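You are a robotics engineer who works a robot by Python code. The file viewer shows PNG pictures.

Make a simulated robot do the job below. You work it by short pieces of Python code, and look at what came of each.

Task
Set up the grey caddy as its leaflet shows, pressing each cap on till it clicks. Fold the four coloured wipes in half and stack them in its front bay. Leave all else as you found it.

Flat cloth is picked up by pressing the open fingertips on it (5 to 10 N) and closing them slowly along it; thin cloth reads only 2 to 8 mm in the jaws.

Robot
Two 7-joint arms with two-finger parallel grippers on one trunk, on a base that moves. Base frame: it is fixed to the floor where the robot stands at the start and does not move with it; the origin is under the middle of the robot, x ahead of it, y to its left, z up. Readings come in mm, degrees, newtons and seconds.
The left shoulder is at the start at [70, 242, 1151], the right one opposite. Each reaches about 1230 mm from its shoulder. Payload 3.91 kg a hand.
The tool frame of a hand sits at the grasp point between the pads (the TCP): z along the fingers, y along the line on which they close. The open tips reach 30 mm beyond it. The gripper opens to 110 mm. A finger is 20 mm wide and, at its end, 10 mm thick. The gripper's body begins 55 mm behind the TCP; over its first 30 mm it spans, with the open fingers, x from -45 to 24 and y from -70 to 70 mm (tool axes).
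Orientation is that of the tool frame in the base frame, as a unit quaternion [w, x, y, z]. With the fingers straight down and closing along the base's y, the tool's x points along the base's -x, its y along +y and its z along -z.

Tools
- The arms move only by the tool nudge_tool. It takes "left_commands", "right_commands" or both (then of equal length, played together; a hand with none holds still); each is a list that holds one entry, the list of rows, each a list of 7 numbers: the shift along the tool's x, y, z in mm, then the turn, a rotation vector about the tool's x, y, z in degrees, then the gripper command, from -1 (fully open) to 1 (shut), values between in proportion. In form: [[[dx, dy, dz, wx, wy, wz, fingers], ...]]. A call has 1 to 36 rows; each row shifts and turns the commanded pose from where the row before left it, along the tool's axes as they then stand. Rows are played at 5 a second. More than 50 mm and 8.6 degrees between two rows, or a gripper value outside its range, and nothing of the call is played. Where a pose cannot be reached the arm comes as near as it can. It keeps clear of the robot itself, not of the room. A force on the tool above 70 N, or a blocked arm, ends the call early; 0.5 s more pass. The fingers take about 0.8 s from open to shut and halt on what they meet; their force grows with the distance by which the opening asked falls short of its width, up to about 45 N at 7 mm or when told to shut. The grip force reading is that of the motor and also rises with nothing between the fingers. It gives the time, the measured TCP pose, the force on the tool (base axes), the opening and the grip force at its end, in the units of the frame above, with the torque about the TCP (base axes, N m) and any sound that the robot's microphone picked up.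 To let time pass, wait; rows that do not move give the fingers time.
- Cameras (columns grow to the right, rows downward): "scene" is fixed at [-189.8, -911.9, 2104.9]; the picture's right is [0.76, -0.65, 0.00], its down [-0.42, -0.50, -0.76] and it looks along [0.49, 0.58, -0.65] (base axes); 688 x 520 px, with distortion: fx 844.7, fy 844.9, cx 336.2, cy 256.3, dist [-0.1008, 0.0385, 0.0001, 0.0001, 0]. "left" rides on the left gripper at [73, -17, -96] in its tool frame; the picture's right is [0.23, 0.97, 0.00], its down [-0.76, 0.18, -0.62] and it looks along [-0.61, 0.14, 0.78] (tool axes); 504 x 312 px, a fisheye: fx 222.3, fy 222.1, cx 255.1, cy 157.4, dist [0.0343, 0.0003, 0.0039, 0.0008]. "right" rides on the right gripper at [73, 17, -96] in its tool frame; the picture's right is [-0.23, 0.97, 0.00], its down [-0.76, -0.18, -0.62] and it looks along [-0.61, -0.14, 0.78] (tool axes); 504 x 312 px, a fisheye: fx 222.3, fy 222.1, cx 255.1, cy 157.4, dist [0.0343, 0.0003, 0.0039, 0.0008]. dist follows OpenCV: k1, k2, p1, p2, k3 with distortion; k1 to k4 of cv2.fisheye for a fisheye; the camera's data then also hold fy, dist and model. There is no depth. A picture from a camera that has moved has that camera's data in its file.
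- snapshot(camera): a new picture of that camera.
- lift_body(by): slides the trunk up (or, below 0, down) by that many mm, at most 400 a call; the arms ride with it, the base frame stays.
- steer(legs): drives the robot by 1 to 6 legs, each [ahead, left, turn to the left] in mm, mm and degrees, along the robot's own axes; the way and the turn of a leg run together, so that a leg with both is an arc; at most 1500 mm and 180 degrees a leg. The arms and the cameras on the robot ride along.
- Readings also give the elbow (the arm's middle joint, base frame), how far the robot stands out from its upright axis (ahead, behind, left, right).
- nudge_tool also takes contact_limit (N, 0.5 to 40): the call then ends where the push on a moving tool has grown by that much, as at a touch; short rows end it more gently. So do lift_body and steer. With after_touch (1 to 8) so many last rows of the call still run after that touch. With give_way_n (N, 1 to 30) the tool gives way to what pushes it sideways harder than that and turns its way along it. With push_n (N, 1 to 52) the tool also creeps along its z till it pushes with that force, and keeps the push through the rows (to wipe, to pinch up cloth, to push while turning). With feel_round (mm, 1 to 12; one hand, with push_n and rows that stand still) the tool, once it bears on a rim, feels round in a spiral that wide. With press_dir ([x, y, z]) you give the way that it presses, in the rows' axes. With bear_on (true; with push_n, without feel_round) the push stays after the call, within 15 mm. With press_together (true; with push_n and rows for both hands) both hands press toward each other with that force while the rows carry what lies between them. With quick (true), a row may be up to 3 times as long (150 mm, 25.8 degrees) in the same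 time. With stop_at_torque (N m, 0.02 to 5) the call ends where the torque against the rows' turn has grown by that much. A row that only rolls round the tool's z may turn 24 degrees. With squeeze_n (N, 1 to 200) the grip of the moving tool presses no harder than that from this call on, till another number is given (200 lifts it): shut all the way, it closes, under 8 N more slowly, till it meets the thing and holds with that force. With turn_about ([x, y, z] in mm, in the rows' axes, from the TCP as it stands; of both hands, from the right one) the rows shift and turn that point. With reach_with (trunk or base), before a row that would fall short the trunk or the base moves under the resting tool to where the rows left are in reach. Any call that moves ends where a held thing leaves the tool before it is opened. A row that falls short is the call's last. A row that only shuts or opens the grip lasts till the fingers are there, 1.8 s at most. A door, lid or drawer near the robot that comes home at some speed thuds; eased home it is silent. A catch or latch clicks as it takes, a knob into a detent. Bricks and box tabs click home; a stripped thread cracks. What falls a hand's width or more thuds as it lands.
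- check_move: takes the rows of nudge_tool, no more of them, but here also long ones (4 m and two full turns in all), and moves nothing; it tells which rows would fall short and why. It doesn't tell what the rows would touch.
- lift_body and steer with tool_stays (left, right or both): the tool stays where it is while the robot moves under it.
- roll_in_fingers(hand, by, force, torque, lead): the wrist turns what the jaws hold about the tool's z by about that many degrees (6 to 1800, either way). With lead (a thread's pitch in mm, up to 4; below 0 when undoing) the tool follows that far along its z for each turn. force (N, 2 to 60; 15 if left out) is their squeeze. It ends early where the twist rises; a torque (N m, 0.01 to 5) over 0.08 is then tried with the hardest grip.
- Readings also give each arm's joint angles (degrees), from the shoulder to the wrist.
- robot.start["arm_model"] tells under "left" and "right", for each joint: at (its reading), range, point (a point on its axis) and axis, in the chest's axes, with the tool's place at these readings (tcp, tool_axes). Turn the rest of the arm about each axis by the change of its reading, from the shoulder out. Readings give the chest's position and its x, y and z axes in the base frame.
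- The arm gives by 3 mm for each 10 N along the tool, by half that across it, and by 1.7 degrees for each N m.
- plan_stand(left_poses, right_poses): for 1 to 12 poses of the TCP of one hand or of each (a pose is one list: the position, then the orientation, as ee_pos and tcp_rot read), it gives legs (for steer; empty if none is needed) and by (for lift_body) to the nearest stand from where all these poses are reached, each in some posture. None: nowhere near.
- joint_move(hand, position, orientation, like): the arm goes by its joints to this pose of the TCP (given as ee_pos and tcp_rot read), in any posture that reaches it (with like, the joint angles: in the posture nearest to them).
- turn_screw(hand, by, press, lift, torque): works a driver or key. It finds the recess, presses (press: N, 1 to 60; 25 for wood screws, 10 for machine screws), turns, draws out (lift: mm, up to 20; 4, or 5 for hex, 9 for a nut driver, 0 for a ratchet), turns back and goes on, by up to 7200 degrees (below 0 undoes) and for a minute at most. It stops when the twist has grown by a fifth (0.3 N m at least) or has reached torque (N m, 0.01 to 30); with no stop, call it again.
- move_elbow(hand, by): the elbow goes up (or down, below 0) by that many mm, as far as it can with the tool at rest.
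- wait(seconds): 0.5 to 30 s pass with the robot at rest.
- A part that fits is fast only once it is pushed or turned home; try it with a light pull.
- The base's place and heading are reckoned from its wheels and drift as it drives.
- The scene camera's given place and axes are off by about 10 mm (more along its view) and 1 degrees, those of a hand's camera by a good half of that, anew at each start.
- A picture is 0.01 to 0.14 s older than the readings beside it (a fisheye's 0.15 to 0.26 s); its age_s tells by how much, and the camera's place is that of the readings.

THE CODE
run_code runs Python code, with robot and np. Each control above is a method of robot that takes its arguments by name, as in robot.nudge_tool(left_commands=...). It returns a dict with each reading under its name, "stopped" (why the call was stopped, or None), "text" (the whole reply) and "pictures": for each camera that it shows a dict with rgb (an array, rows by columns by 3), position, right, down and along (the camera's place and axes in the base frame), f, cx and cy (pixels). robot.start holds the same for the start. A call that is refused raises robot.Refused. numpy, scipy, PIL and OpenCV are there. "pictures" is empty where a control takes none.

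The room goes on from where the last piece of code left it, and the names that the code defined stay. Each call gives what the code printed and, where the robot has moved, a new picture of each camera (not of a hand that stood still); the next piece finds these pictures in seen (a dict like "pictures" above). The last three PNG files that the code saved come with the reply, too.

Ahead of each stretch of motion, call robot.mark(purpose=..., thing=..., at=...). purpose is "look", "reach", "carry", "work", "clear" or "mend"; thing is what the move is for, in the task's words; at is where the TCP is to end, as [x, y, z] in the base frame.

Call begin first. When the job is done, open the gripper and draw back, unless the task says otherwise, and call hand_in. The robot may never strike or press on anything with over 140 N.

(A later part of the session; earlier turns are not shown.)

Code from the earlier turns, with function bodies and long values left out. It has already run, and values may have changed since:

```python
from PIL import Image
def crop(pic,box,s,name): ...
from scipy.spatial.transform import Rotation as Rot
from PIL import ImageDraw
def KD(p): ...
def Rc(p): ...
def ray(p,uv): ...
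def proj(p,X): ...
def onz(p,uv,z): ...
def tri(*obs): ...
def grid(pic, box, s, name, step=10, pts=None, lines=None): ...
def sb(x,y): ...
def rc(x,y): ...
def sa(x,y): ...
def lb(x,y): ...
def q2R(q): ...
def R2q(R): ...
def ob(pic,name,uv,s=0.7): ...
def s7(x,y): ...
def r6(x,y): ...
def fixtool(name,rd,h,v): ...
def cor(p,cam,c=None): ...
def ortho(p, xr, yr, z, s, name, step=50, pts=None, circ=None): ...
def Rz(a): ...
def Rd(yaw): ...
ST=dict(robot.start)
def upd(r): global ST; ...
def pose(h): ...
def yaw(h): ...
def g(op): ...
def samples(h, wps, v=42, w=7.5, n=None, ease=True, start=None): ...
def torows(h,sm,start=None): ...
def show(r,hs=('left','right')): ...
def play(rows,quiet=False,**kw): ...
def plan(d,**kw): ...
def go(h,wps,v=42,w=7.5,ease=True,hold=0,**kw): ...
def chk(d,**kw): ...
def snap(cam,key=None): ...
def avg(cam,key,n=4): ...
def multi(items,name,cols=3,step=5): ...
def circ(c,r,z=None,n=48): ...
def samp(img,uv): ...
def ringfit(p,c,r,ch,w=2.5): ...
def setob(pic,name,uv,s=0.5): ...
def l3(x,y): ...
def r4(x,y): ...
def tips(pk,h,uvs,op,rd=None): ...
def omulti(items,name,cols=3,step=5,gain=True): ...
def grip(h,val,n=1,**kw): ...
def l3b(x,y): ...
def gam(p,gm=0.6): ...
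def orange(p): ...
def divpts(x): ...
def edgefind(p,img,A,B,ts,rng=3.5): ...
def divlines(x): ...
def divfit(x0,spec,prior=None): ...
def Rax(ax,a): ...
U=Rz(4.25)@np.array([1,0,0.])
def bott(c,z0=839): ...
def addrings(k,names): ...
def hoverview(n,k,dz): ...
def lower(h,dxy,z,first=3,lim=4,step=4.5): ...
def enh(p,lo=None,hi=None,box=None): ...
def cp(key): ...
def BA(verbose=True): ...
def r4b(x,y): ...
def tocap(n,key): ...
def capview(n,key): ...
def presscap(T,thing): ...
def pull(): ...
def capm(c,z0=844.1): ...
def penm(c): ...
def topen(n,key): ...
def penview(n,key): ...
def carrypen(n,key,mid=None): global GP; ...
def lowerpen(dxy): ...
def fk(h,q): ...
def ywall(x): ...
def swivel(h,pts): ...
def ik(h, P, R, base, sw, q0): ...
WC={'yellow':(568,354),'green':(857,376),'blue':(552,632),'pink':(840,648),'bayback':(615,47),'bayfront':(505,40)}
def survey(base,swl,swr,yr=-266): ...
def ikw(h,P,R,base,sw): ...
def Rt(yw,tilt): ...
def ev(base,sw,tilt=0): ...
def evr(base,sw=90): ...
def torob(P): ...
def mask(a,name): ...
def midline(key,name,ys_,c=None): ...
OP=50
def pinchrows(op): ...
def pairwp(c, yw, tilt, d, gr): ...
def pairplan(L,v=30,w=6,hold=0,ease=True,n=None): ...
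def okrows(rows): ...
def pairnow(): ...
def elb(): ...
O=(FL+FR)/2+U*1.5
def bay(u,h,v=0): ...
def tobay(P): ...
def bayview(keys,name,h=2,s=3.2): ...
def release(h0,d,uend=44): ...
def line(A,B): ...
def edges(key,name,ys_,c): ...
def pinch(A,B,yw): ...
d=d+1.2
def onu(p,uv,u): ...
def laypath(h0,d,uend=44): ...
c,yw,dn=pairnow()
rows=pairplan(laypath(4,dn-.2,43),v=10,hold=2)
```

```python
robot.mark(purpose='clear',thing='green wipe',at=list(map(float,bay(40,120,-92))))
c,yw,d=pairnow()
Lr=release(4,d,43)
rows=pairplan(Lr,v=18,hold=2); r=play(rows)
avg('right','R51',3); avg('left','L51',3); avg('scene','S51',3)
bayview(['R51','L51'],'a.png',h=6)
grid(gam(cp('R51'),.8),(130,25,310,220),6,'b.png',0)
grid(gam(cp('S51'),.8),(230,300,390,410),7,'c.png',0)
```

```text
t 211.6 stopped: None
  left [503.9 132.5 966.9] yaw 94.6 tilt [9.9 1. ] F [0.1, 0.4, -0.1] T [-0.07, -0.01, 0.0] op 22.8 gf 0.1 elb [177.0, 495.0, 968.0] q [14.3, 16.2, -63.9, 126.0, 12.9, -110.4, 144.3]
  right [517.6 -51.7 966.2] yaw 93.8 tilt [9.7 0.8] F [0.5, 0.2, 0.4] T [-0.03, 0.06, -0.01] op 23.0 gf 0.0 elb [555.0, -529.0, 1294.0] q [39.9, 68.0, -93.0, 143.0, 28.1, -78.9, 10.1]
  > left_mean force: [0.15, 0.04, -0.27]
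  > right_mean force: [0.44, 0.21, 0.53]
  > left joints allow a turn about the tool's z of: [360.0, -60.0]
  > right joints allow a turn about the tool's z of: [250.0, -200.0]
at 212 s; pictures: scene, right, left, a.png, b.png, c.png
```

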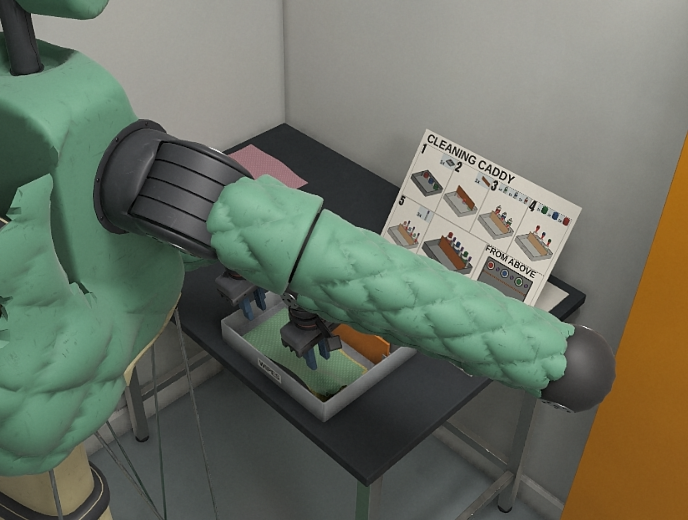

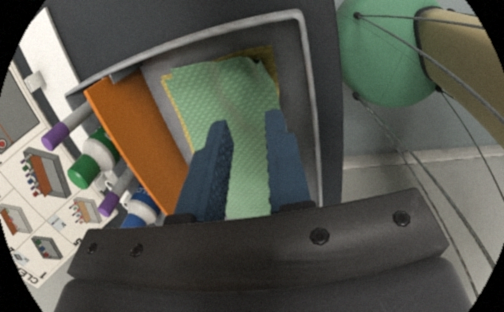

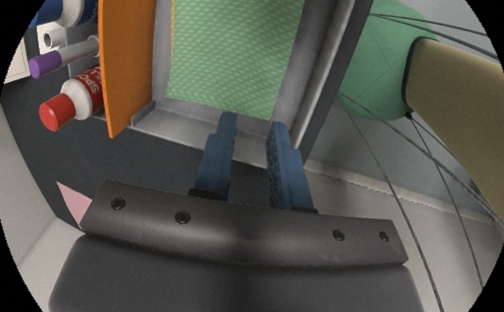

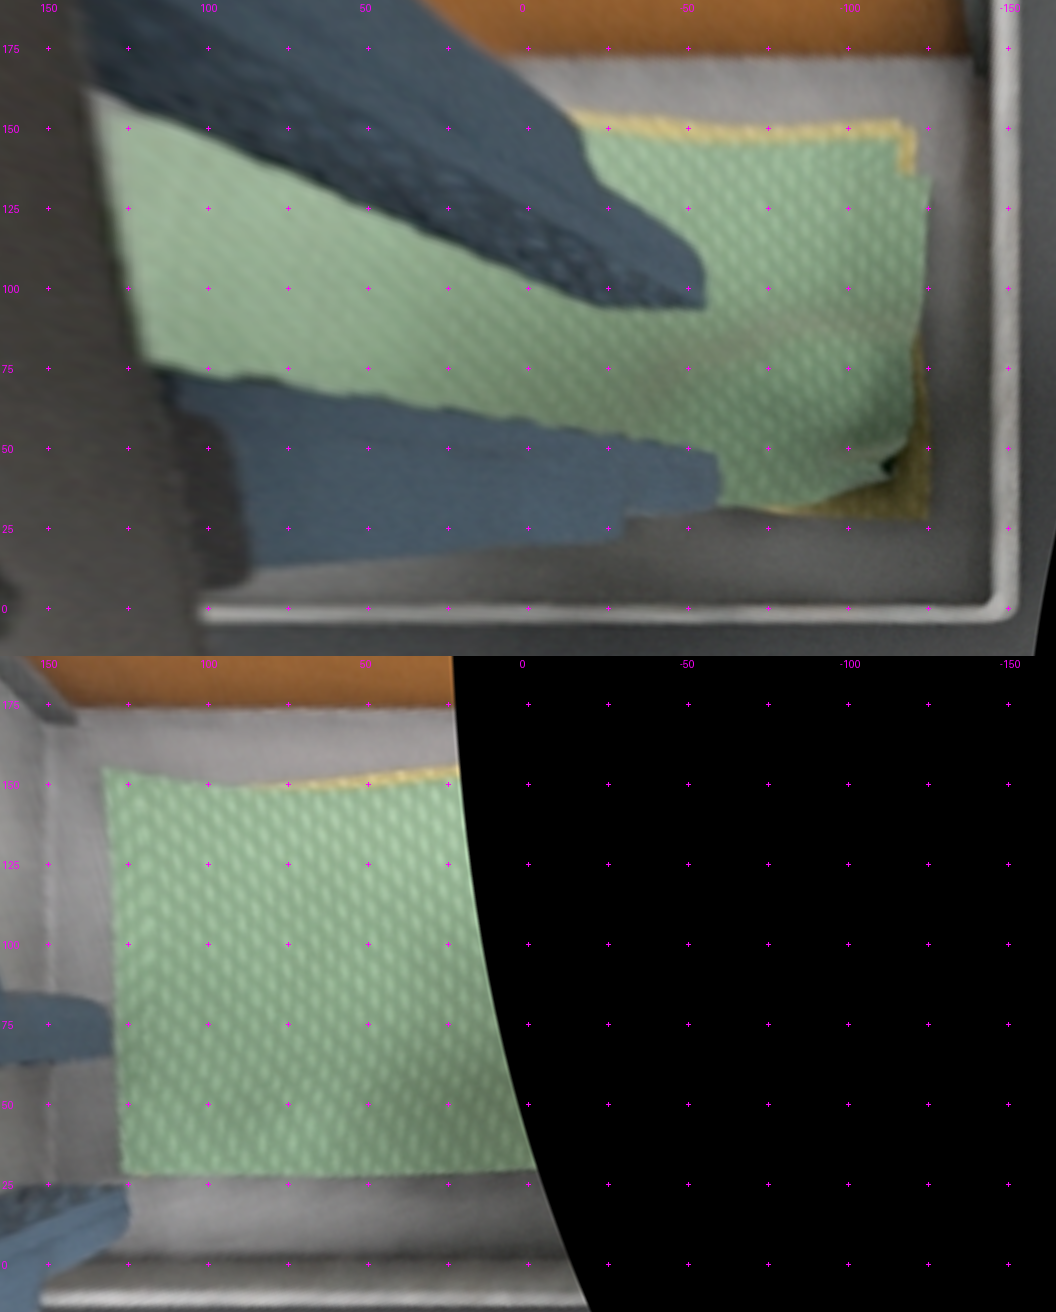

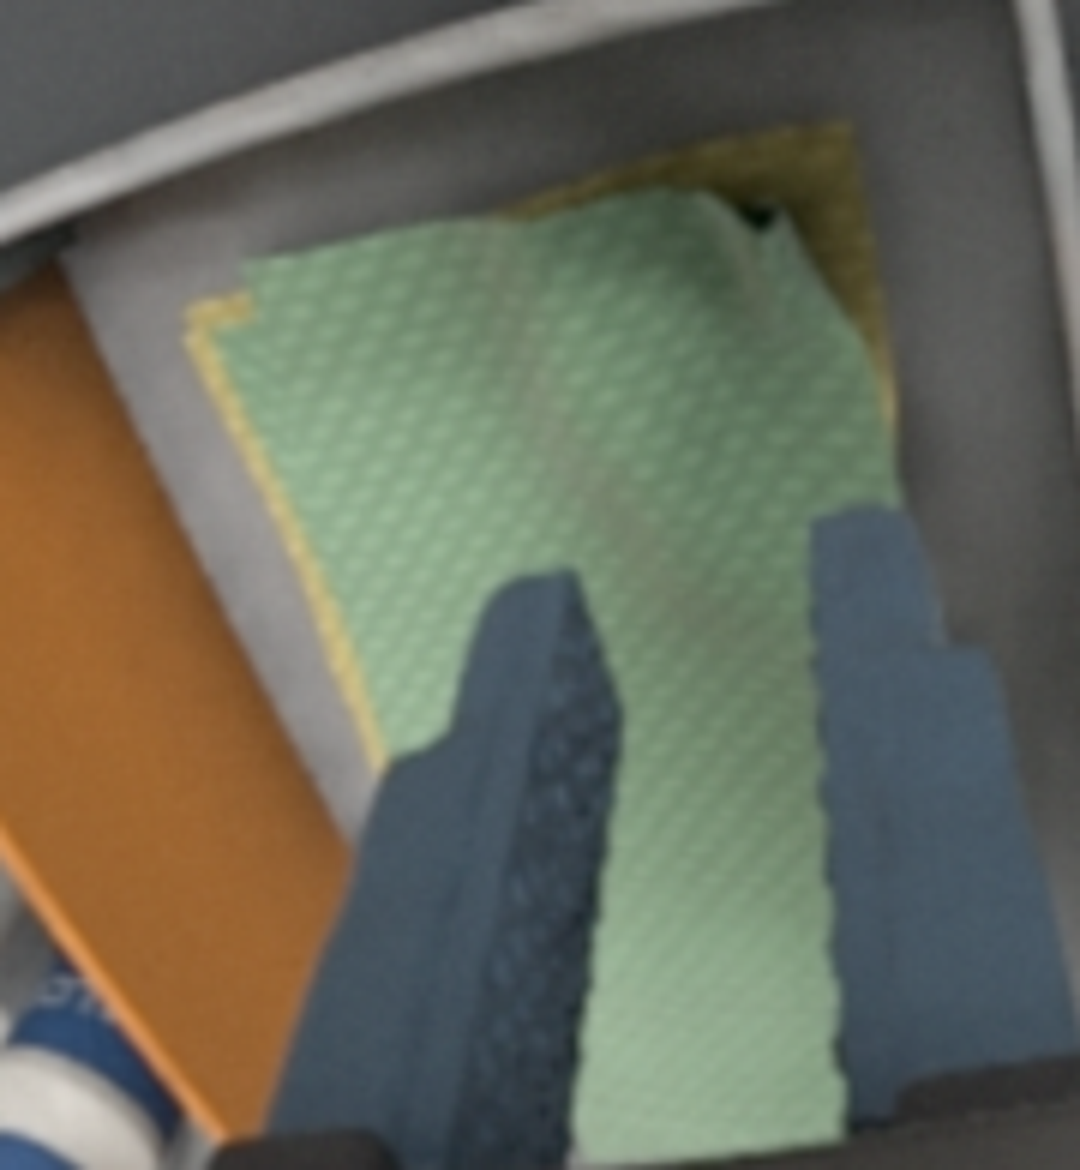

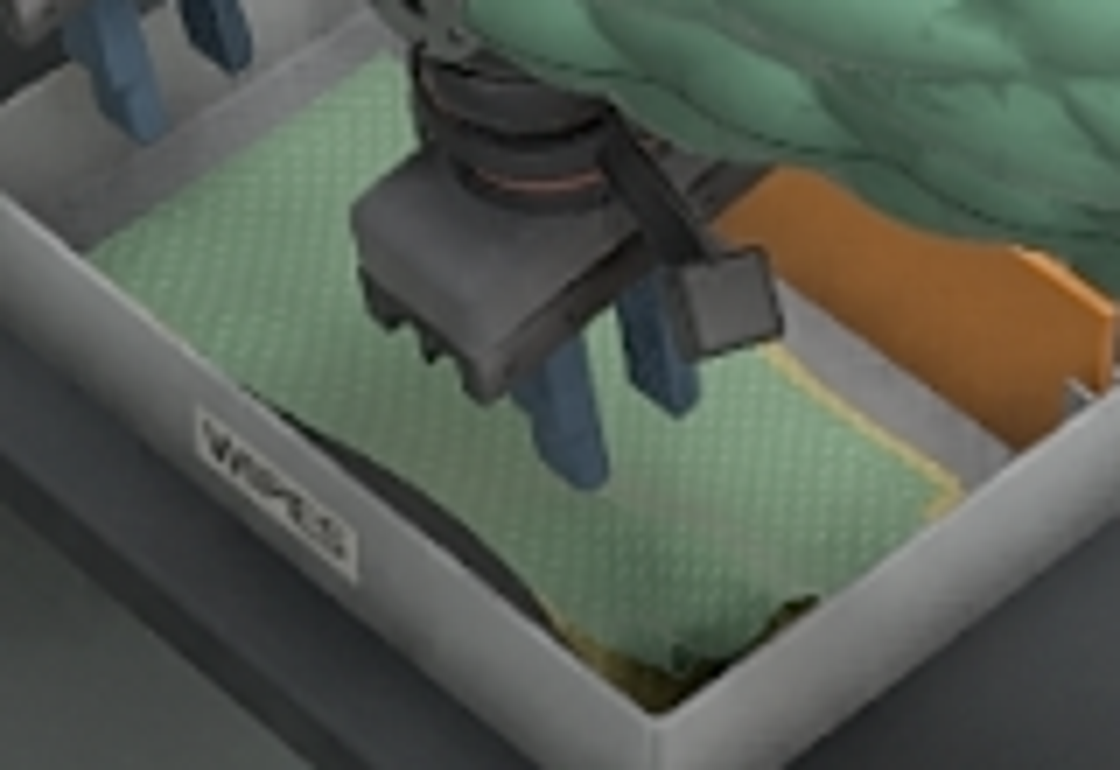

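```python
multi([(gam(cp('R51'),.7),(250,68),26,12),(gam(cp('S51'),.6),(332,388),22,14)],'a.png',2,5)
for a,b in [((260,59.5),(326.3,393)),((246,56.5),(335,391)),((271.3,45.3),(323.5,402))]:
    X,e=tri((cp('R51'),a),(cp('S51'),b)); print(tobay(X),e)
```

```text
[  38.97 -115.95   16.13] [0.7, 0.7]
[  52.37 -122.72   16.54] [3.3, 3.3]
[  27.03 -123.21    5.09] [1.1, 1.1]
at 212 s; pictures: a.png
```

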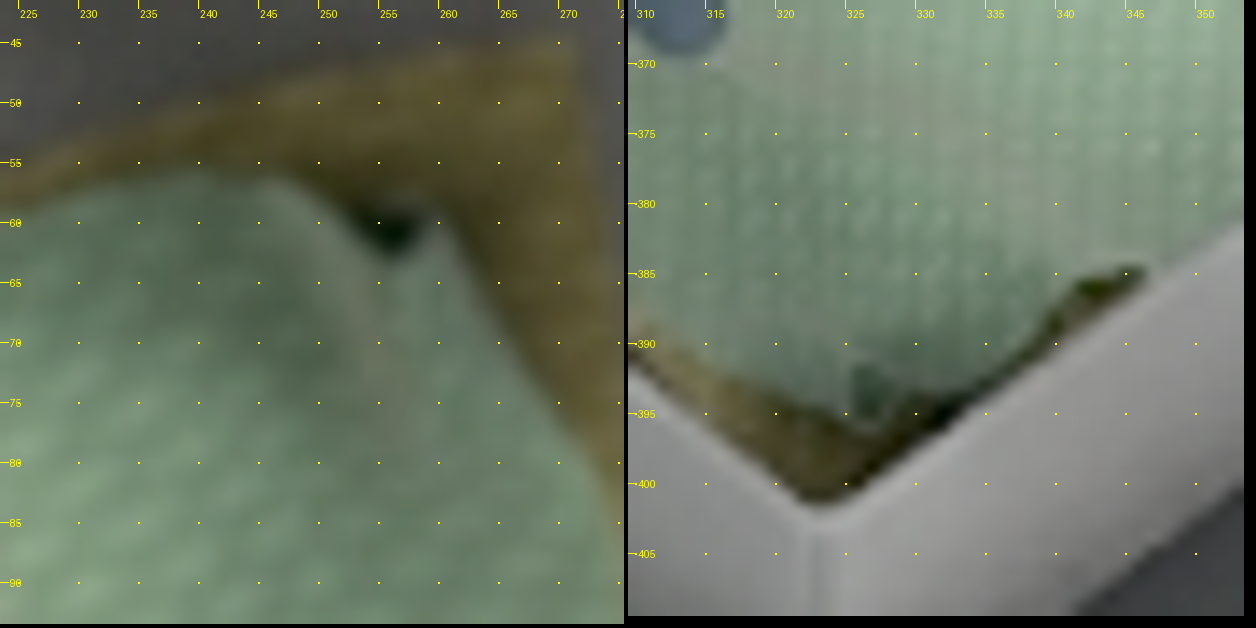

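```python
CH_=np.array(ST['chest axes']).T; c0=np.array(ST['chest position']); print(c0,ST['robot x, y, heading'])
def jac(h,q):
    p,R,pts=fk(h,q); J=np.zeros((6,7))
    for i in range(7):
        dq=np.array(q,float); dq[i]+=.01; p2,R2,_=fk(h,dq); J[:3,i]=(p2-p)/.01; J[3:,i]=Rot.from_matrix(R2@R.T).as_rotvec(degrees=True)/.01
    return p,R,pts,J
def track(q,pts_,W=np.ones(7),n=12):
    q=np.array(q,float); out=[]
    for P,Rw in pts_:
        Pc=CH_.T@(np.array(P)-c0)-[9,0,-8]; Rc_=CH_.T@Rw
        for k in range(n+2):
            p,R,pp,J=jac('left',q); f=1/max(n-k,1)
            e=np.r_[Pc-p,Rot.from_matrix(Rc_@R.T).as_rotvec(degrees=True)]*f
            q=q+W*(np.linalg.pinv(J*W)@e)
        pp=fk('left',q)[2]; e=c0+CH_@pp[3]; print(np.array(P).round(0),q.round(0),'sw %.0f wall %.0f'%(swivel('left',pp),ywall(e[0])-e[1]))
    return q
print('3->4->5->6'); track([12.8,34.8,-30.7,130.4,34.9,-106,119.3],[((622,140,1006),Rt(94,12)),((508,134,880),Rt(94,10)),((504,132,962),Rt(94,10))])
print('6->7->8'); track([14.2,16.5,-63.9,125.7,13.4,-109.4,144.2],[((570,240,1033),Rt(94,10)),((810,435,1015),Rt(94,4)),((851,465,878),Rd(94.6)),((626,455,1049),Rt(94,12))])
print('1->2->3'); track([7.1,27.3,-23.7,131.3,26.4,-109,111],[((565,446,879),Rd(91.6)),((558,447,1048),Rt(91.6,12))])
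print('blue'); track(ST['left_joint angles'],[((540,300,990),Rt(94,12)),((545,600,960),Rt(94,5)),((546,724,871),Rd(94))])
print('pink'); track(ST['left_joint angles'],[((560,400,990),Rt(94,12)),((800,700,960),Rt(94,5)),((838,740,871),Rd(90))])
for s in (30,40,50,60):
    print(s,[round(ywall(p[3][0])-p[3][1]) for p in [ikw('left',P,Rd(94),(96.9,80.1,20.1,c0[2]),s)[1] for P in [(546,724,871),(546,680,950),(560,580,1000),(838,740,871),(800,700,960)]]])
```

```text
[ 105.7   79.4 1476. ] [96.7, 79.8, 20.1]
3->4->5->6
[ 622  140 1006] [  19.    8.  -54.  118.   14. -112.  134.] sw 23 wall 335
[508 134 880] [   7.   16.  -60.  119.    7. -101.  138.] sw 20 wall 295
[504 132 962] [   9.   14.  -59.  126.    9. -111.  138.] sw 19 wall 309
6->7->8
[ 570  240 1033] [  21.   21.  -52.  128.   26. -114.  138.] sw 34 wall 217
[ 810  435 1015] [  37.   21.  -42.   94.   39. -104.  117.] sw 41 wall 179
[851 465 878] [ 37.  17. -45.  74.  37. -93. 110.] sw 42 wall 211
[ 626  455 1049] [  22.   36.  -37.  123.   39. -103.  124.] sw 47 wall 91
1->2->3
[565 446 879] [   5.   26.  -28.  113.   26. -104.  107.] sw 33 wall 200
[ 558  447 1048] [   8.   27.  -23.  130.   29. -111.  111.] sw 32 wall 177
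blue
[540 300 990] [  16.   30.  -51.  130.   25. -104.  136.] sw 40 wall 150
[545 600 960] [ 14.  52. -34. 117.  48. -89. 116.] sw 65 wall 2
[546 724 871] [ 15.  53. -35.  99.  52. -83. 102.] sw 71 wall -4
pink
[560 400 990] [ 17.  38. -44. 127.  33. -98. 130.] sw 49 wall 89
[800 700 960] [ 39.  34. -39.  79.  47. -90.  98.] sw 53 wall 71
[838 740 871] [ 44.  28. -43.  57.  47. -84.  85.] sw 53 wall 112
30 [192, 182, 183, 178, 164]
40 [136, 122, 119, 146, 121]
50 [84, 67, 61, 116, 83]
60 [36, 18, 11, 90, 50]
at 212 s; pictures: none, as the robot has not moved
```

```python
BN=(96.7,79.8,20.1,c0[2])
for P,tl in [((545,330,975),22),((555,400,930),18),((556,450,905),10)]:
    print('== stop',P,tl)
    q=track(ST['left_joint angles'],[(P,Rt(94,tl))])
    z0=(c0+CH_@fk('left',q)[2][3])[2]
    for s in (10,20):
        q1,pp,e,m=ik('left',P,Rt(94,tl),BN,s,q); print(' lowered',s,q1.round(0),pp[3].round(0),'dz %.0f'%(pp[3][2]-z0))
        q2=track(q1,[((548,600,915),Rt(94,8)),((546,724,880),Rd(94)),((550,640,970),Rt(94,12)),((570,450,1040),Rt(94,18)),((610,140,1020),Rt(94,14))])
```

```text
== stop (545, 330, 975) 22
[545 330 975] [ 15.  36. -52. 131.  19. -92. 137.] sw 46 wall 110
 lowered 10 [ -6.  12. -26. 131.   3. -98. 104.] [ 23. 409. 944.] dz -102
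[548 600 915] [  -1.   24.   -6.  114.   26. -100.   90.] sw 30 wall 211
[546 724 880] [   4.   30.   -4.  100.   31. -101.   82.] sw 37 wall 155
[550 640 970] [   0.   27.   -2.  117.   30. -101.   89.] sw 32 wall 187
[ 570  450 1040] [   2.   17.  -15.  130.   18. -109.  101.] sw 20 wall 269
[ 610  140 1020] [   6.   -2.  -43.  121.   -4. -114.  116.] sw 3 wall 454
 lowered 20 [ -2.  19. -32. 131.   7. -98. 113.] [ 37. 486. 959.] dz -87
[548 600 915] [  1.  33. -14. 114.  33. -96.  99.] sw 41 wall 140
[546 724 880] [  5.  38. -12. 100.  38. -96.  90.] sw 47 wall 98
[550 640 970] [  1.  36.  -9. 117.  37. -96.  97.] sw 43 wall 116
[ 570  450 1040] [   6.   26.  -21.  130.   24. -105.  110.] sw 31 wall 192
[ 610  140 1020] [  11.    3.  -48.  121.    3. -114.  124.] sw 12 wall 396
== stop (555, 400, 930) 18
[555 400 930] [ 14.  41. -49. 125.  25. -86. 132.] sw 52 wall 77
 lowered 10 [ -7.  10. -17. 125.   6. -97.  95.] [ 20. 398. 942.] dz -127
[548 600 915] [  -1.   20.   -3.  114.   22. -103.   85.] sw 24 wall 250
[546 724 880] [   4.   25.    0.  100.   26. -103.   78.] sw 31 wall 188
[550 640 970] [   0.   22.    2.  117.   26. -104.   84.] sw 25 wall 226
[ 570  450 1040] [   1.   12.  -12.  130.   14. -110.   95.] sw 14 wall 313
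[ 610  140 1020] [   3.   -6.  -41.  121.   -9. -114.  111.] sw -2 wall 489
 lowered 20 [ -4.  18. -23. 125.  11. -95. 104.] [ 21. 474. 957.] dz -112
[548 600 915] [ -0.  28.  -9. 114.  29. -99.  94.] sw 35 wall 182
[546 724 880] [  4.  33.  -7. 100.  34. -99.  85.] sw 41 wall 132
[550 640 970] [  1.  30.  -5. 117.  33. -99.  92.] sw 36 wall 158
[ 570  450 1040] [   4.   21.  -18.  130.   21. -107.  105.] sw 24 wall 237
[ 610  140 1020] [   8.   -0.  -45.  121.   -1. -114.  119.] sw 7 wall 430
== stop (556, 450, 905) 10
[556 450 905] [ 14.  42. -46. 120.  33. -88. 126.] sw 55 wall 66
 lowered 10 [  -5.    9.  -11.  120.    8. -103.   89.] [ 43. 398. 940.] dz -139
[548 600 915] [  -1.   16.   -0.  114.   19. -104.   81.] sw 20 wall 280
[546 724 880] [   4.   22.    3.  100.   23. -105.   75.] sw 26 wall 213
[550 640 970] [   1.   18.    4.  117.   23. -106.   80.] sw 21 wall 256
[ 570  450 1040] [   0.    9.  -10.  130.   11. -111.   91.] sw 10 wall 347
[ 610  140 1020] [   1.   -8.  -39.  121.  -12. -113.  107.] sw -6 wall 517
 lowered 20 [  -3.   17.  -17.  120.   15. -101.   98.] [ 36. 471. 955.] dz -124
[548 600 915] [  -1.   24.   -6.  114.   26. -101.   90.] sw 30 wall 212
[546 724 880] [   4.   30.   -4.  100.   31. -101.   82.] sw 36 wall 156
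[550 640 970] [   0.   27.   -2.  117.   30. -101.   88.] sw 31 wall 188
[ 570  450 1040] [   2.   17.  -15.  130.   18. -109.  100.] sw 20 wall 270
[ 610  140 1020] [   6.   -2.  -43.  121.   -4. -114.  115.] sw 3 wall 455
at 212 s; pictures: none, as the robot has not moved
```

```python
midline('S37','blue',(520,541,560,600,640,680,705,724,745)); midline('L42','blue',(520,541,560,705,724,745))
robot.mark(purpose='reach',thing='blue wipe',at=[558,541,871])
rows=pairplan([(np.array([566,210,955.]),94.25,20,92,g(OP))],v=34)
if okrows(rows):
    r=play(rows); elb()
    r=upd(robot.move_elbow(hand='left',by=-90)); show(r,('left',)); elb()
avg('right','R52',2); avg('left','L52',2)
ortho(cp('L52'),(380,720),(470,820),840.5,3,'a.png',25)
```

```text
S37 blue
[[520.   432.   680.5  556.25 248.5 ]
 [541.   432.   680.   556.   248.  ]
 [560.   443.5  678.5  561.   235.  ]
 [600.   464.   680.   572.   216.  ]
 [640.   474.5  680.   577.25 205.5 ]
 [680.   474.   674.5  574.25 200.5 ]
 [705.   468.5  669.   568.75 200.5 ]
 [724.   463.   666.5  564.75 203.5 ]
 [745.   459.   664.5  561.75 205.5 ]]
 y range at middle 501.0 756.0
L42 blue
[[520.   433.5  684.   558.75 250.5 ]
 [541.   434.5  682.5  558.5  248.  ]
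 [560.   434.5  681.   557.75 246.5 ]
 [705.   439.   671.5  555.25 232.5 ]
 [724.   612.   668.   640.    56.  ]
 [745.   616.5  666.   641.25  49.5 ]]
 y range at middle 502.5 529.5
7 every row is in reach
t 213.7 stopped: None
  left [548.7 301.4 982.4] yaw 94.1 tilt [19.7  1.1] F [0.0, 0.0, -0.1] T [-0.04, -0.02, 0.0] op 48.5 gf 0.1 elb [130.0, 630.0, 1025.0] q [15.6, 32.0, -53.5, 130.2, 18.0, -95.9, 137.0]
  right [561.5 118.3 983.1] yaw 94.5 tilt [19.7  1.5] F [0.6, 0.2, 0.2] T [-0.02, 0.06, -0.01] op 51.0 gf 0.1 elb [637.0, -365.0, 1189.0] q [44.7, 45.9, -89.9, 136.0, 25.0, -95.6, 14.6]
  > left joints allow a turn about the tool's z of: [360.0, -80.0]
  > right joints allow a turn about the tool's z of: [230.0, -230.0]
left elbow to wall 134 swivel 42
t 215.6 stopped: None
  left [549.2 301.3 982.2] yaw 94.1 tilt [19.5  1.1] F [0.4, -0.2, -0.3] T [-0.01, 0.01, 0.01] op 48.5 gf 0.0 elb [43.0, 408.0, 941.0] q [-4.4, 10.8, -29.8, 130.1, 1.9, -101.2, 106.8]
left elbow to wall 350 swivel 9
at 216 s; pictures: scene, right, left, a.png
```

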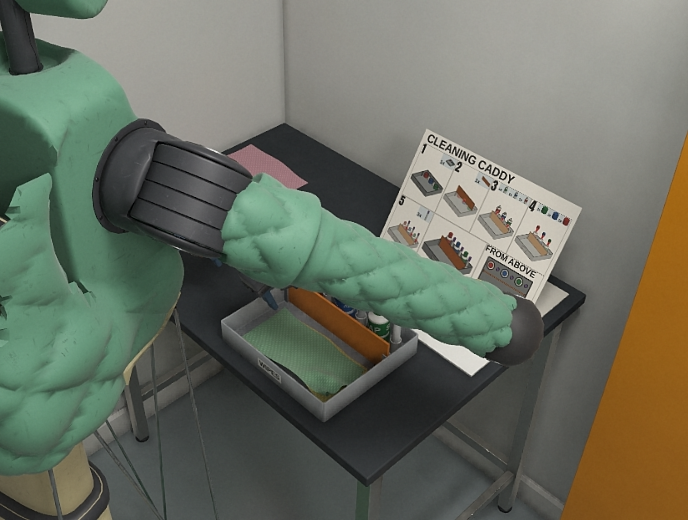

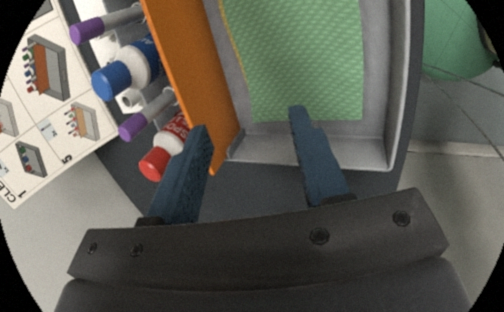

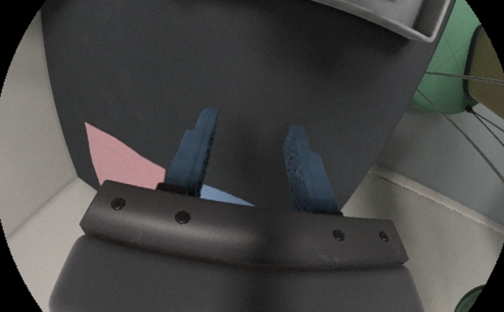

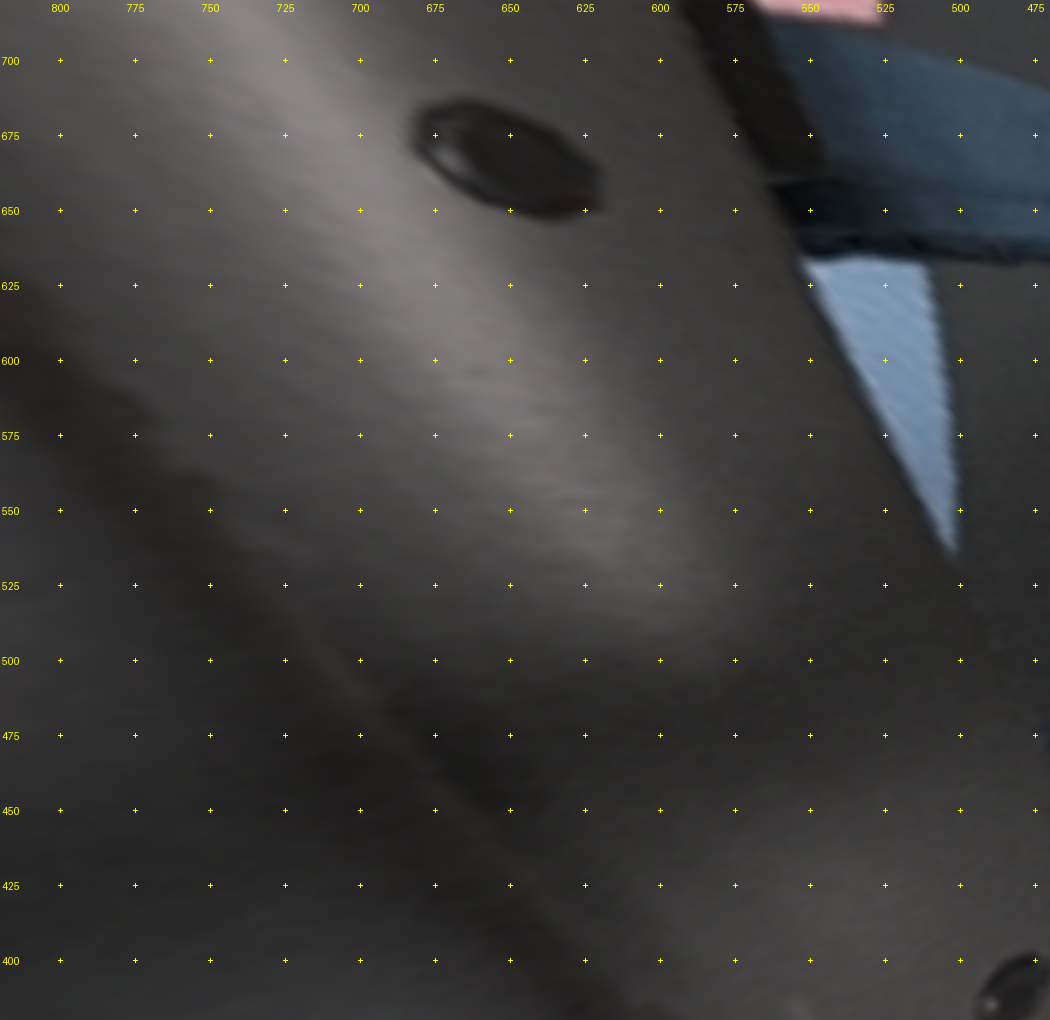

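```python
import inspect
print(OP, WC)
show() if False else None
print({k:ST[k] for k in ST if k not in ('pictures','text')})
```

```text
50 {'yellow': (568, 354), 'green': (857, 376), 'blue': (552, 632), 'pink': (840, 648), 'bayback': (615, 47), 'bayfront': (505, 40)}
{'stopped': None, 'time_s': 215.6, 'left_ee_pos': [549.2, 301.3, 982.2], 'left_tcp_rot': [-0.125, 0.721, -0.671, 0.12], 'left_ft_force': [0.4, -0.2, -0.3], 'left_ft_torque': [-0.01, 0.01, 0.01], 'left_opening': 48.5, 'left_gripper_force': 0.0, 'left_joint angles': [-4.4, 10.8, -29.8, 130.1, 1.9, -101.2, 106.8], 'left_elbow': [43.0, 408.0, 941.0], 'right_ee_pos': [561.8, 118.5, 982.8], 'right_tcp_rot': [-0.128, 0.723, -0.668, 0.119], 'right_ft_force': [0.5, 0.3, 0.0], 'right_ft_torque': [-0.05, 0.04, -0.01], 'right_opening': 51.0, 'right_gripper_force': 0.0, 'right_joint angles': [44.7, 45.7, -89.9, 135.8, 25.1, -95.6, 14.5], 'right_elbow': [637.0, -364.0, 1189.0], 'trunk travel left (down, up)': [-922.0, 18.0], 'robot x, y, heading': [96.8, 79.9, 20.1], 'stands out': [540.0, 270.0, 410.0, 680.0], 'chest position': [105.5, 81.6, 1476.0], 'chest axes': [[0.9393, 0.343, -0.0053], [-0.343, 0.9393, 0.0017], [0.0056, 0.0002, 1.0]], 'arm_model': {'left': {'at': [67.51, 60.79, -45.92, 101.19, 83.0, -115.23, 34.53], 'range': [[-66.0, 170.0], [-23.0, 147.0], [-147.0, 147.0], [2.0, 144.0], [-164.0, 164.0], [-115.0, 115.0], [-172.0, 172.0]], 'point': [[59.5, 154.8, 1.4], [59.5, 241.4, 1.5], [132.9, 383.1, -28.0], [335.5, 700.5, -81.5], [475.9, 647.7, -15.3], [726.4, 473.3, 133.3], [727.3, 473.4, 78.4]], 'axis': [[0.0, -1.0, -0.0009], [0.3741, -0.0009, 0.9274], [-0.4525, -0.873, 0.1817], [0.2944, -0.3386, -0.8937], [-0.7379, 0.5137, -0.4378], [-0.5669, -0.8237, -0.011], [-0.0167, -0.0019, 0.9999]], 'slides': [False, False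, False, False, False, False, False], 'tcp': [729.6, 473.7, -56.6], 'tool_axes': [[-0.9999, 0.0003, -0.0167], [0.0003, 1.0, 0.0019], [0.0167, 0.0019, -0.9999]]}, 'right': {'at': [100.72, 53.46, -88.1, 109.53, -80.83, 97.49, -123.23], 'range': [[-66.0, 170.0], [-23.0, 147.0], [-147.0, 147.0], [2.0, 144.0], [-164.0, 164.0], [-115.0, 115.0], [-172.0, 172.0]], 'point': [[59.5, -157.0, 1.1], [59.5, -243.6, 1.1], [154.3, -373.9, 19.8], [404.3, -656.0, 70.5], [520.9, -544.3, 99.3], [704.5, -262.8, 146.8], [705.4, -262.7, 91.8]], 'axis': [[0.0, -1.0, -0.0009], [0.195, 0.0009, -0.9808], [0.584, -0.8035, 0.1153], [-0.221, -0.0206, 0.9751], [0.5409, 0.8294, 0.1401], [-0.8364, 0.5479, -0.0145], [0.0175, 0.0003, -0.9998]], 'slides': [False, False, False, False, False, False, False], 'tcp': [707.8, -262.7, -43.1], 'tool_axes': [[-0.9998, -0.0002, -0.0175], [-0.0002, 1.0, 0.0002], [0.0175, 0.0003, -0.9998]]}}, "left joints allow a turn about the tool's z of": [360.0, -80.0], "right joints allow a turn about the tool's z of": [230.0, -230.0], 'left_mean force': [0.15, 0.04, -0.27], 'right_mean force': [0.44, 0.21, 0.53], 'stopped in row 4 (left hand)': "the force on the tool changed by as much as was asked; the commanded pose now lies on the row's line, as far along as the tool got", 'stopped in row 10 (left hand)': "the force on the tool changed by as much as was asked; the commanded pose now lies on the row's line, as far along as the tool got", 'stopped in row 5 (left hand)': "the force on the tool changed by as much as was asked; the commanded pose now lies on the row's line, as far along as the tool got", 'stopped in row 8 (right hand)': "the force on the tool changed by as much as was asked; the commanded pose now lies on the row's line, as far along as the tool got", 'stopped in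 row 11 (right hand)': "the force on the tool changed by as much as was asked; the commanded pose now lies on the row's line, as far along as the tool got", 'heard': 'snap', 'stopped in row 14 (right hand)': "the force on the tool changed by as much as was asked; the commanded pose now lies on the row's line, as far along as the tool got"}
at 216 s; pictures: none, as the robot has not moved
```

```python
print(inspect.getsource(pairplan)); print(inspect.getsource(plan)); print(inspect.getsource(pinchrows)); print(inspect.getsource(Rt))
p=avg('scene','S200'); Image.fromarray(p['rgb']).resize((1376,1040),Image.LANCZOS).save('a.png')
p=avg('left','L200'); Image.fromarray(p['rgb']).resize((1008,624),Image.LANCZOS).save('b.png')
midline('S200','blue',(520,541,580,632,690,724,745)); midline('S200','pink',(535,556,600,650,700,738,760))
```

```text
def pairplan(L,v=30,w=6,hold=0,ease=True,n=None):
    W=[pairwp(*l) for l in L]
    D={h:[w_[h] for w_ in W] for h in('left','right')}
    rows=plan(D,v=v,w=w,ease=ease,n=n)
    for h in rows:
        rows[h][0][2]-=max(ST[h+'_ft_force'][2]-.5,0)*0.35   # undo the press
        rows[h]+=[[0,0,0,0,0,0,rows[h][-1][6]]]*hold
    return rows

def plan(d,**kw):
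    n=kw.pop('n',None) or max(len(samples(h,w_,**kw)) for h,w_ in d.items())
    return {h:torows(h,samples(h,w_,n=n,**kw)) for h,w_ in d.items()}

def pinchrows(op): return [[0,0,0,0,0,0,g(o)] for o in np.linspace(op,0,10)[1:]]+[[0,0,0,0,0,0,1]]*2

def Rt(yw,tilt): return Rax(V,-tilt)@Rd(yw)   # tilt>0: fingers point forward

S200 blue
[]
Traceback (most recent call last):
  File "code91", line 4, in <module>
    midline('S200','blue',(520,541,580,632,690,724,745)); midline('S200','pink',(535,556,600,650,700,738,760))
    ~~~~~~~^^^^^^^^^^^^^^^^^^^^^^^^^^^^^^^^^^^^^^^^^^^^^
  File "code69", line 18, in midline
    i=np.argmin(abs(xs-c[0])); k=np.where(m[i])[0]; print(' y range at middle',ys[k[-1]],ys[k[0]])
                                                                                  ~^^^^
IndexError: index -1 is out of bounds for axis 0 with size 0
at 216 s; pictures: a.png, b.png
```

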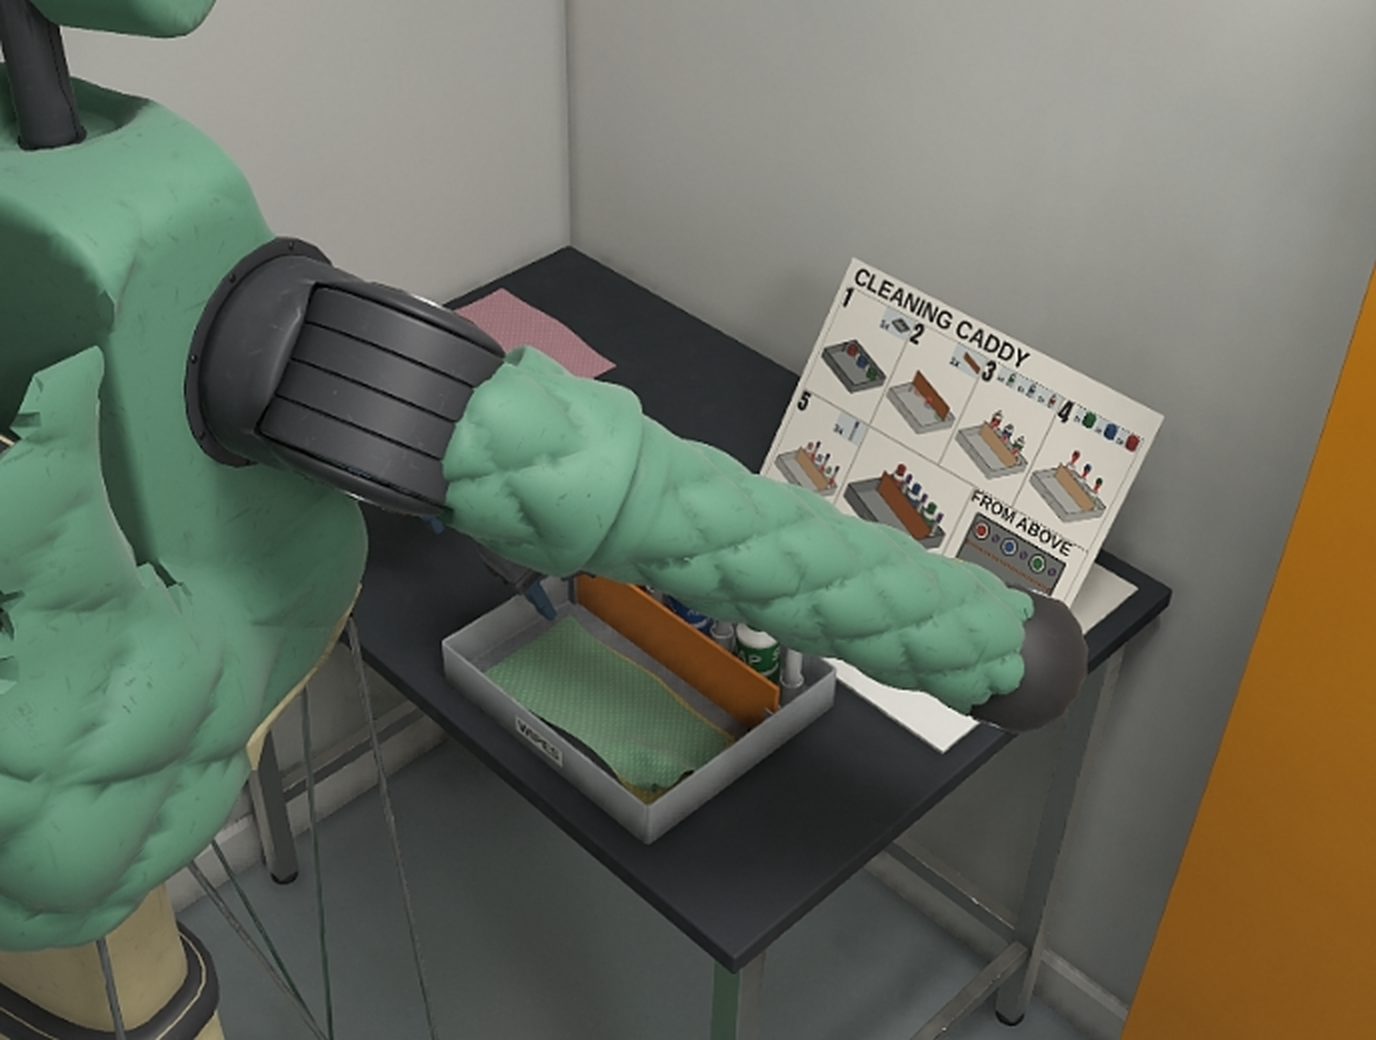

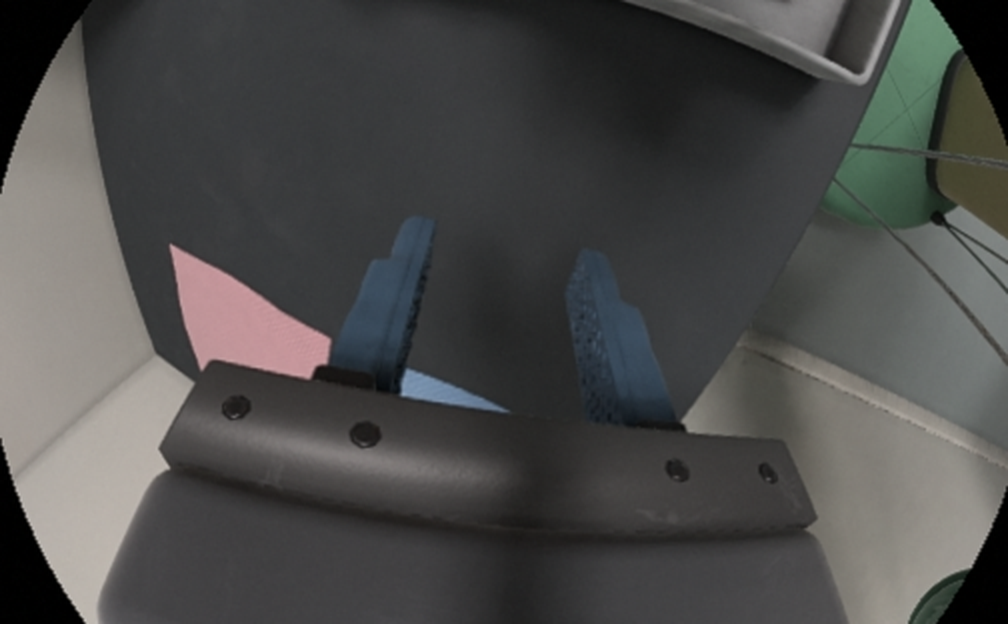

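```python
A=(545,724);B=(558.5,541)
c,yw,d=line(A,B); print(c,yw,d, pairnow())
L=[(np.array([556,350,950.]),94.2,12,d,g(OP)),(c+[0,-40,925],yw,3,d,g(OP)),(c+[0,0,880],yw,0,d,g(OP)),(c+[0,0,850],yw,0,d,g(OP))]
rows=pairplan(L,v=38,hold=2)
okrows(rows)
q=track(ST['left_joint angles'],[(pairwp(*l)['left'][0],pairwp(*l)['left'][1]) for l in L])
```

```text
[551.75 632.5    0.  ] 94.21909534924845 91.74863759206455 (array([565.76, 210.58, 954.32]), np.float64(93.9709260484824), np.float64(91.51660950839803))
16 every row is in reach
[543. 441. 979.] [  -2.   17.  -16.  128.   17. -108.  100.] sw 20 wall 279
[543. 684. 955.] [   4.   29.   -2.  110.   31. -107.   86.] sw 34 wall 163
[545. 724. 910.] [   5.   30.   -3.  103.   31. -104.   83.] sw 36 wall 152
[545. 724. 880.] [   4.   29.   -3.  100.   30. -101.   82.] sw 36 wall 159
at 216 s; pictures: scene
```

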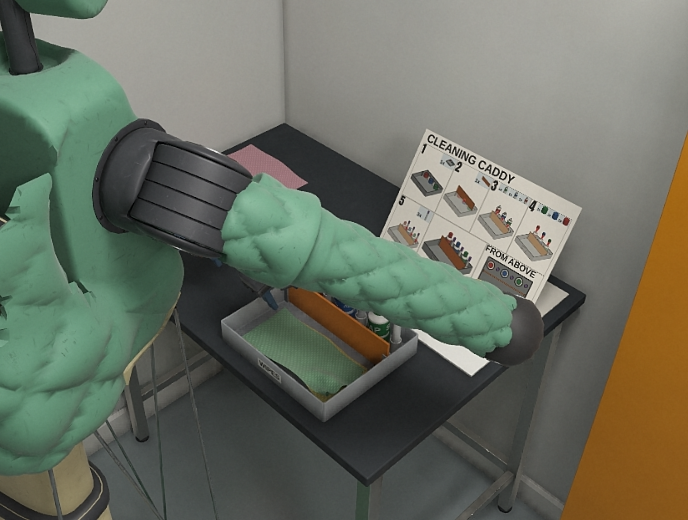

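```python
robot.mark(purpose='reach',thing='blue wipe',at=[545,724,877])
L[-1]=(c+[0,0,847],yw,0,d,g(OP))
rows=pairplan(L,v=38,hold=2)
play(rows,contact_limit=None) if False else play(rows)
elb()
avg('right','R210');avg('left','L210');avg('scene','S210')
edges('R210','blue',(510,520,541,560,580),WC['blue'])
edges('L210','blue',(600,632,660,690,710,724,740),WC['blue'])
```

```text
t 219.7 stopped: None
  left [544.  723.9 877.8] yaw 94.5 tilt [0.3 0.2] F [0.3, 0.2, 0.0] T [-0.04, 0.04, 0.01] op 48.5 gf 0.0 elb [55.0, 600.0, 1005.0] q [3.8, 28.9, -3.5, 101.0, 29.4, -101.0, 82.8]
  right [558.3 539.6 876.2] yaw 94.2 tilt [ 0.1 -0.2] F [0.4, 0.2, 0.5] T [-0.01, 0.05, -0.01] op 51.0 gf 0.2 elb [608.0, 37.0, 1106.0] q [46.4, 1.2, -83.4, 82.9, 45.7, -89.0, 5.4]
  > left_mean force: [0.3, 0.25, -0.04]
  > right_mean force: [0.49, 0.18, 0.61]
  > left joints allow a turn about the tool's z of: [280.0, -130.0]
  > right joints allow a turn about the tool's z of: [140.0, -190.0]
left elbow to wall 158 swivel 36
R210
[[510.   432.5  618.   525.25 185.5 ]
 [520.   433.5  682.   557.75 248.5 ]
 [541.   434.5  679.5  557.   245.  ]
 [560.   434.5  678.   556.25 243.5 ]
 [580.   433.   678.   555.5  245.  ]]
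L210
[[600.   431.5  476.   453.75  44.5 ]
 [632.   428.5  535.5  482.   107.  ]
 [660.   426.5  677.5  552.   251.  ]
 [690.   424.5  671.   547.75 246.5 ]
 [710.   421.   667.5  544.25 246.5 ]
 [724.   417.   666.   541.5  249.  ]
 [740.   412.5  664.   538.25 251.5 ]]
at 220 s; pictures: scene, right, left
```

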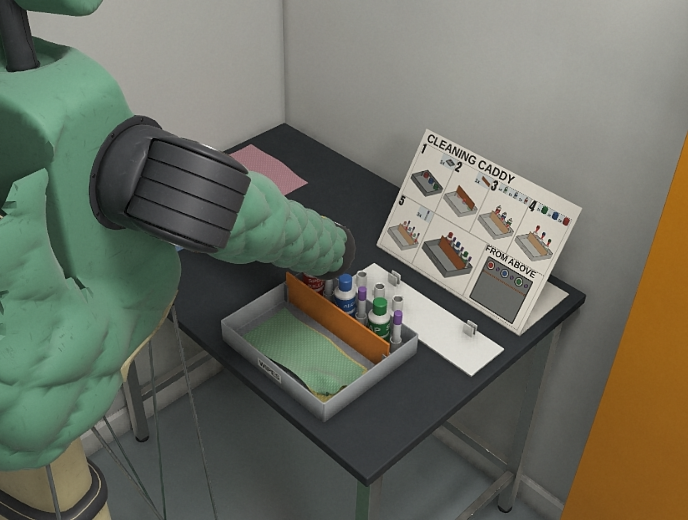

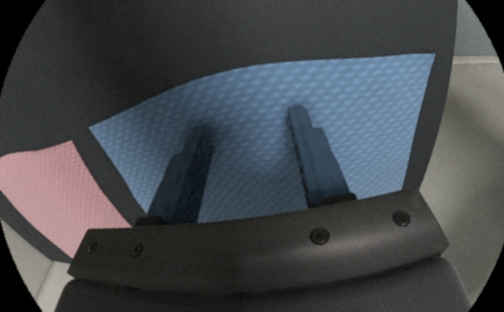

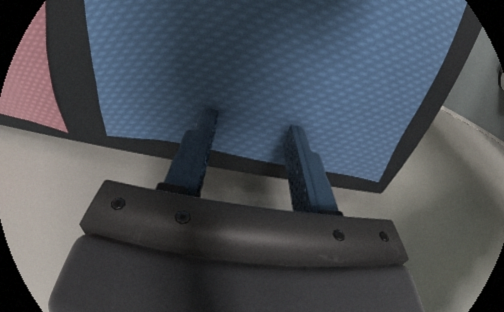

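```python
ims=[]
for k in('R210','L210'):
    a,xs,ys=ortho(cp(k),(400,700),(480,790),840.5,2,None)
    im=Image.fromarray(a); dr=ImageDraw.Draw(im)
    for P in((557,541),(541.5,724)):
        i=np.argmin(abs(xs-P[0]));j=np.argmin(abs(ys-P[1])); dr.ellipse([j-3,i-3,j+3,i+3],fill=(255,0,0))
    ims.append(im)
    m=mask(a,'blue')
    for x in(450,500,550,600,650):
        kk=np.where(m[np.argmin(abs(xs-x))])[0]
        if len(kk): print(k,x,ys[kk[-1]],ys[kk[0]])
o=Image.new('RGB',(ims[0].width*2,ims[0].height)); o.paste(ims[0],(0,0)); o.paste(ims[1],(ims[0].width,0)); o.save('a.png')
bayview(['S210'],'b.png',h=6)
```

```text
R210 450 499.5 627.0
R210 500 502.0 593.5
R210 550 501.0 629.5
R210 600 506.5 635.5
R210 650 514.5 590.0
L210 450 583.5 745.5
L210 500 614.5 725.5
L210 550 649.5 752.5
L210 600 720.5 754.5
L210 650 658.5 763.5
at 220 s; pictures: a.png, b.png
```

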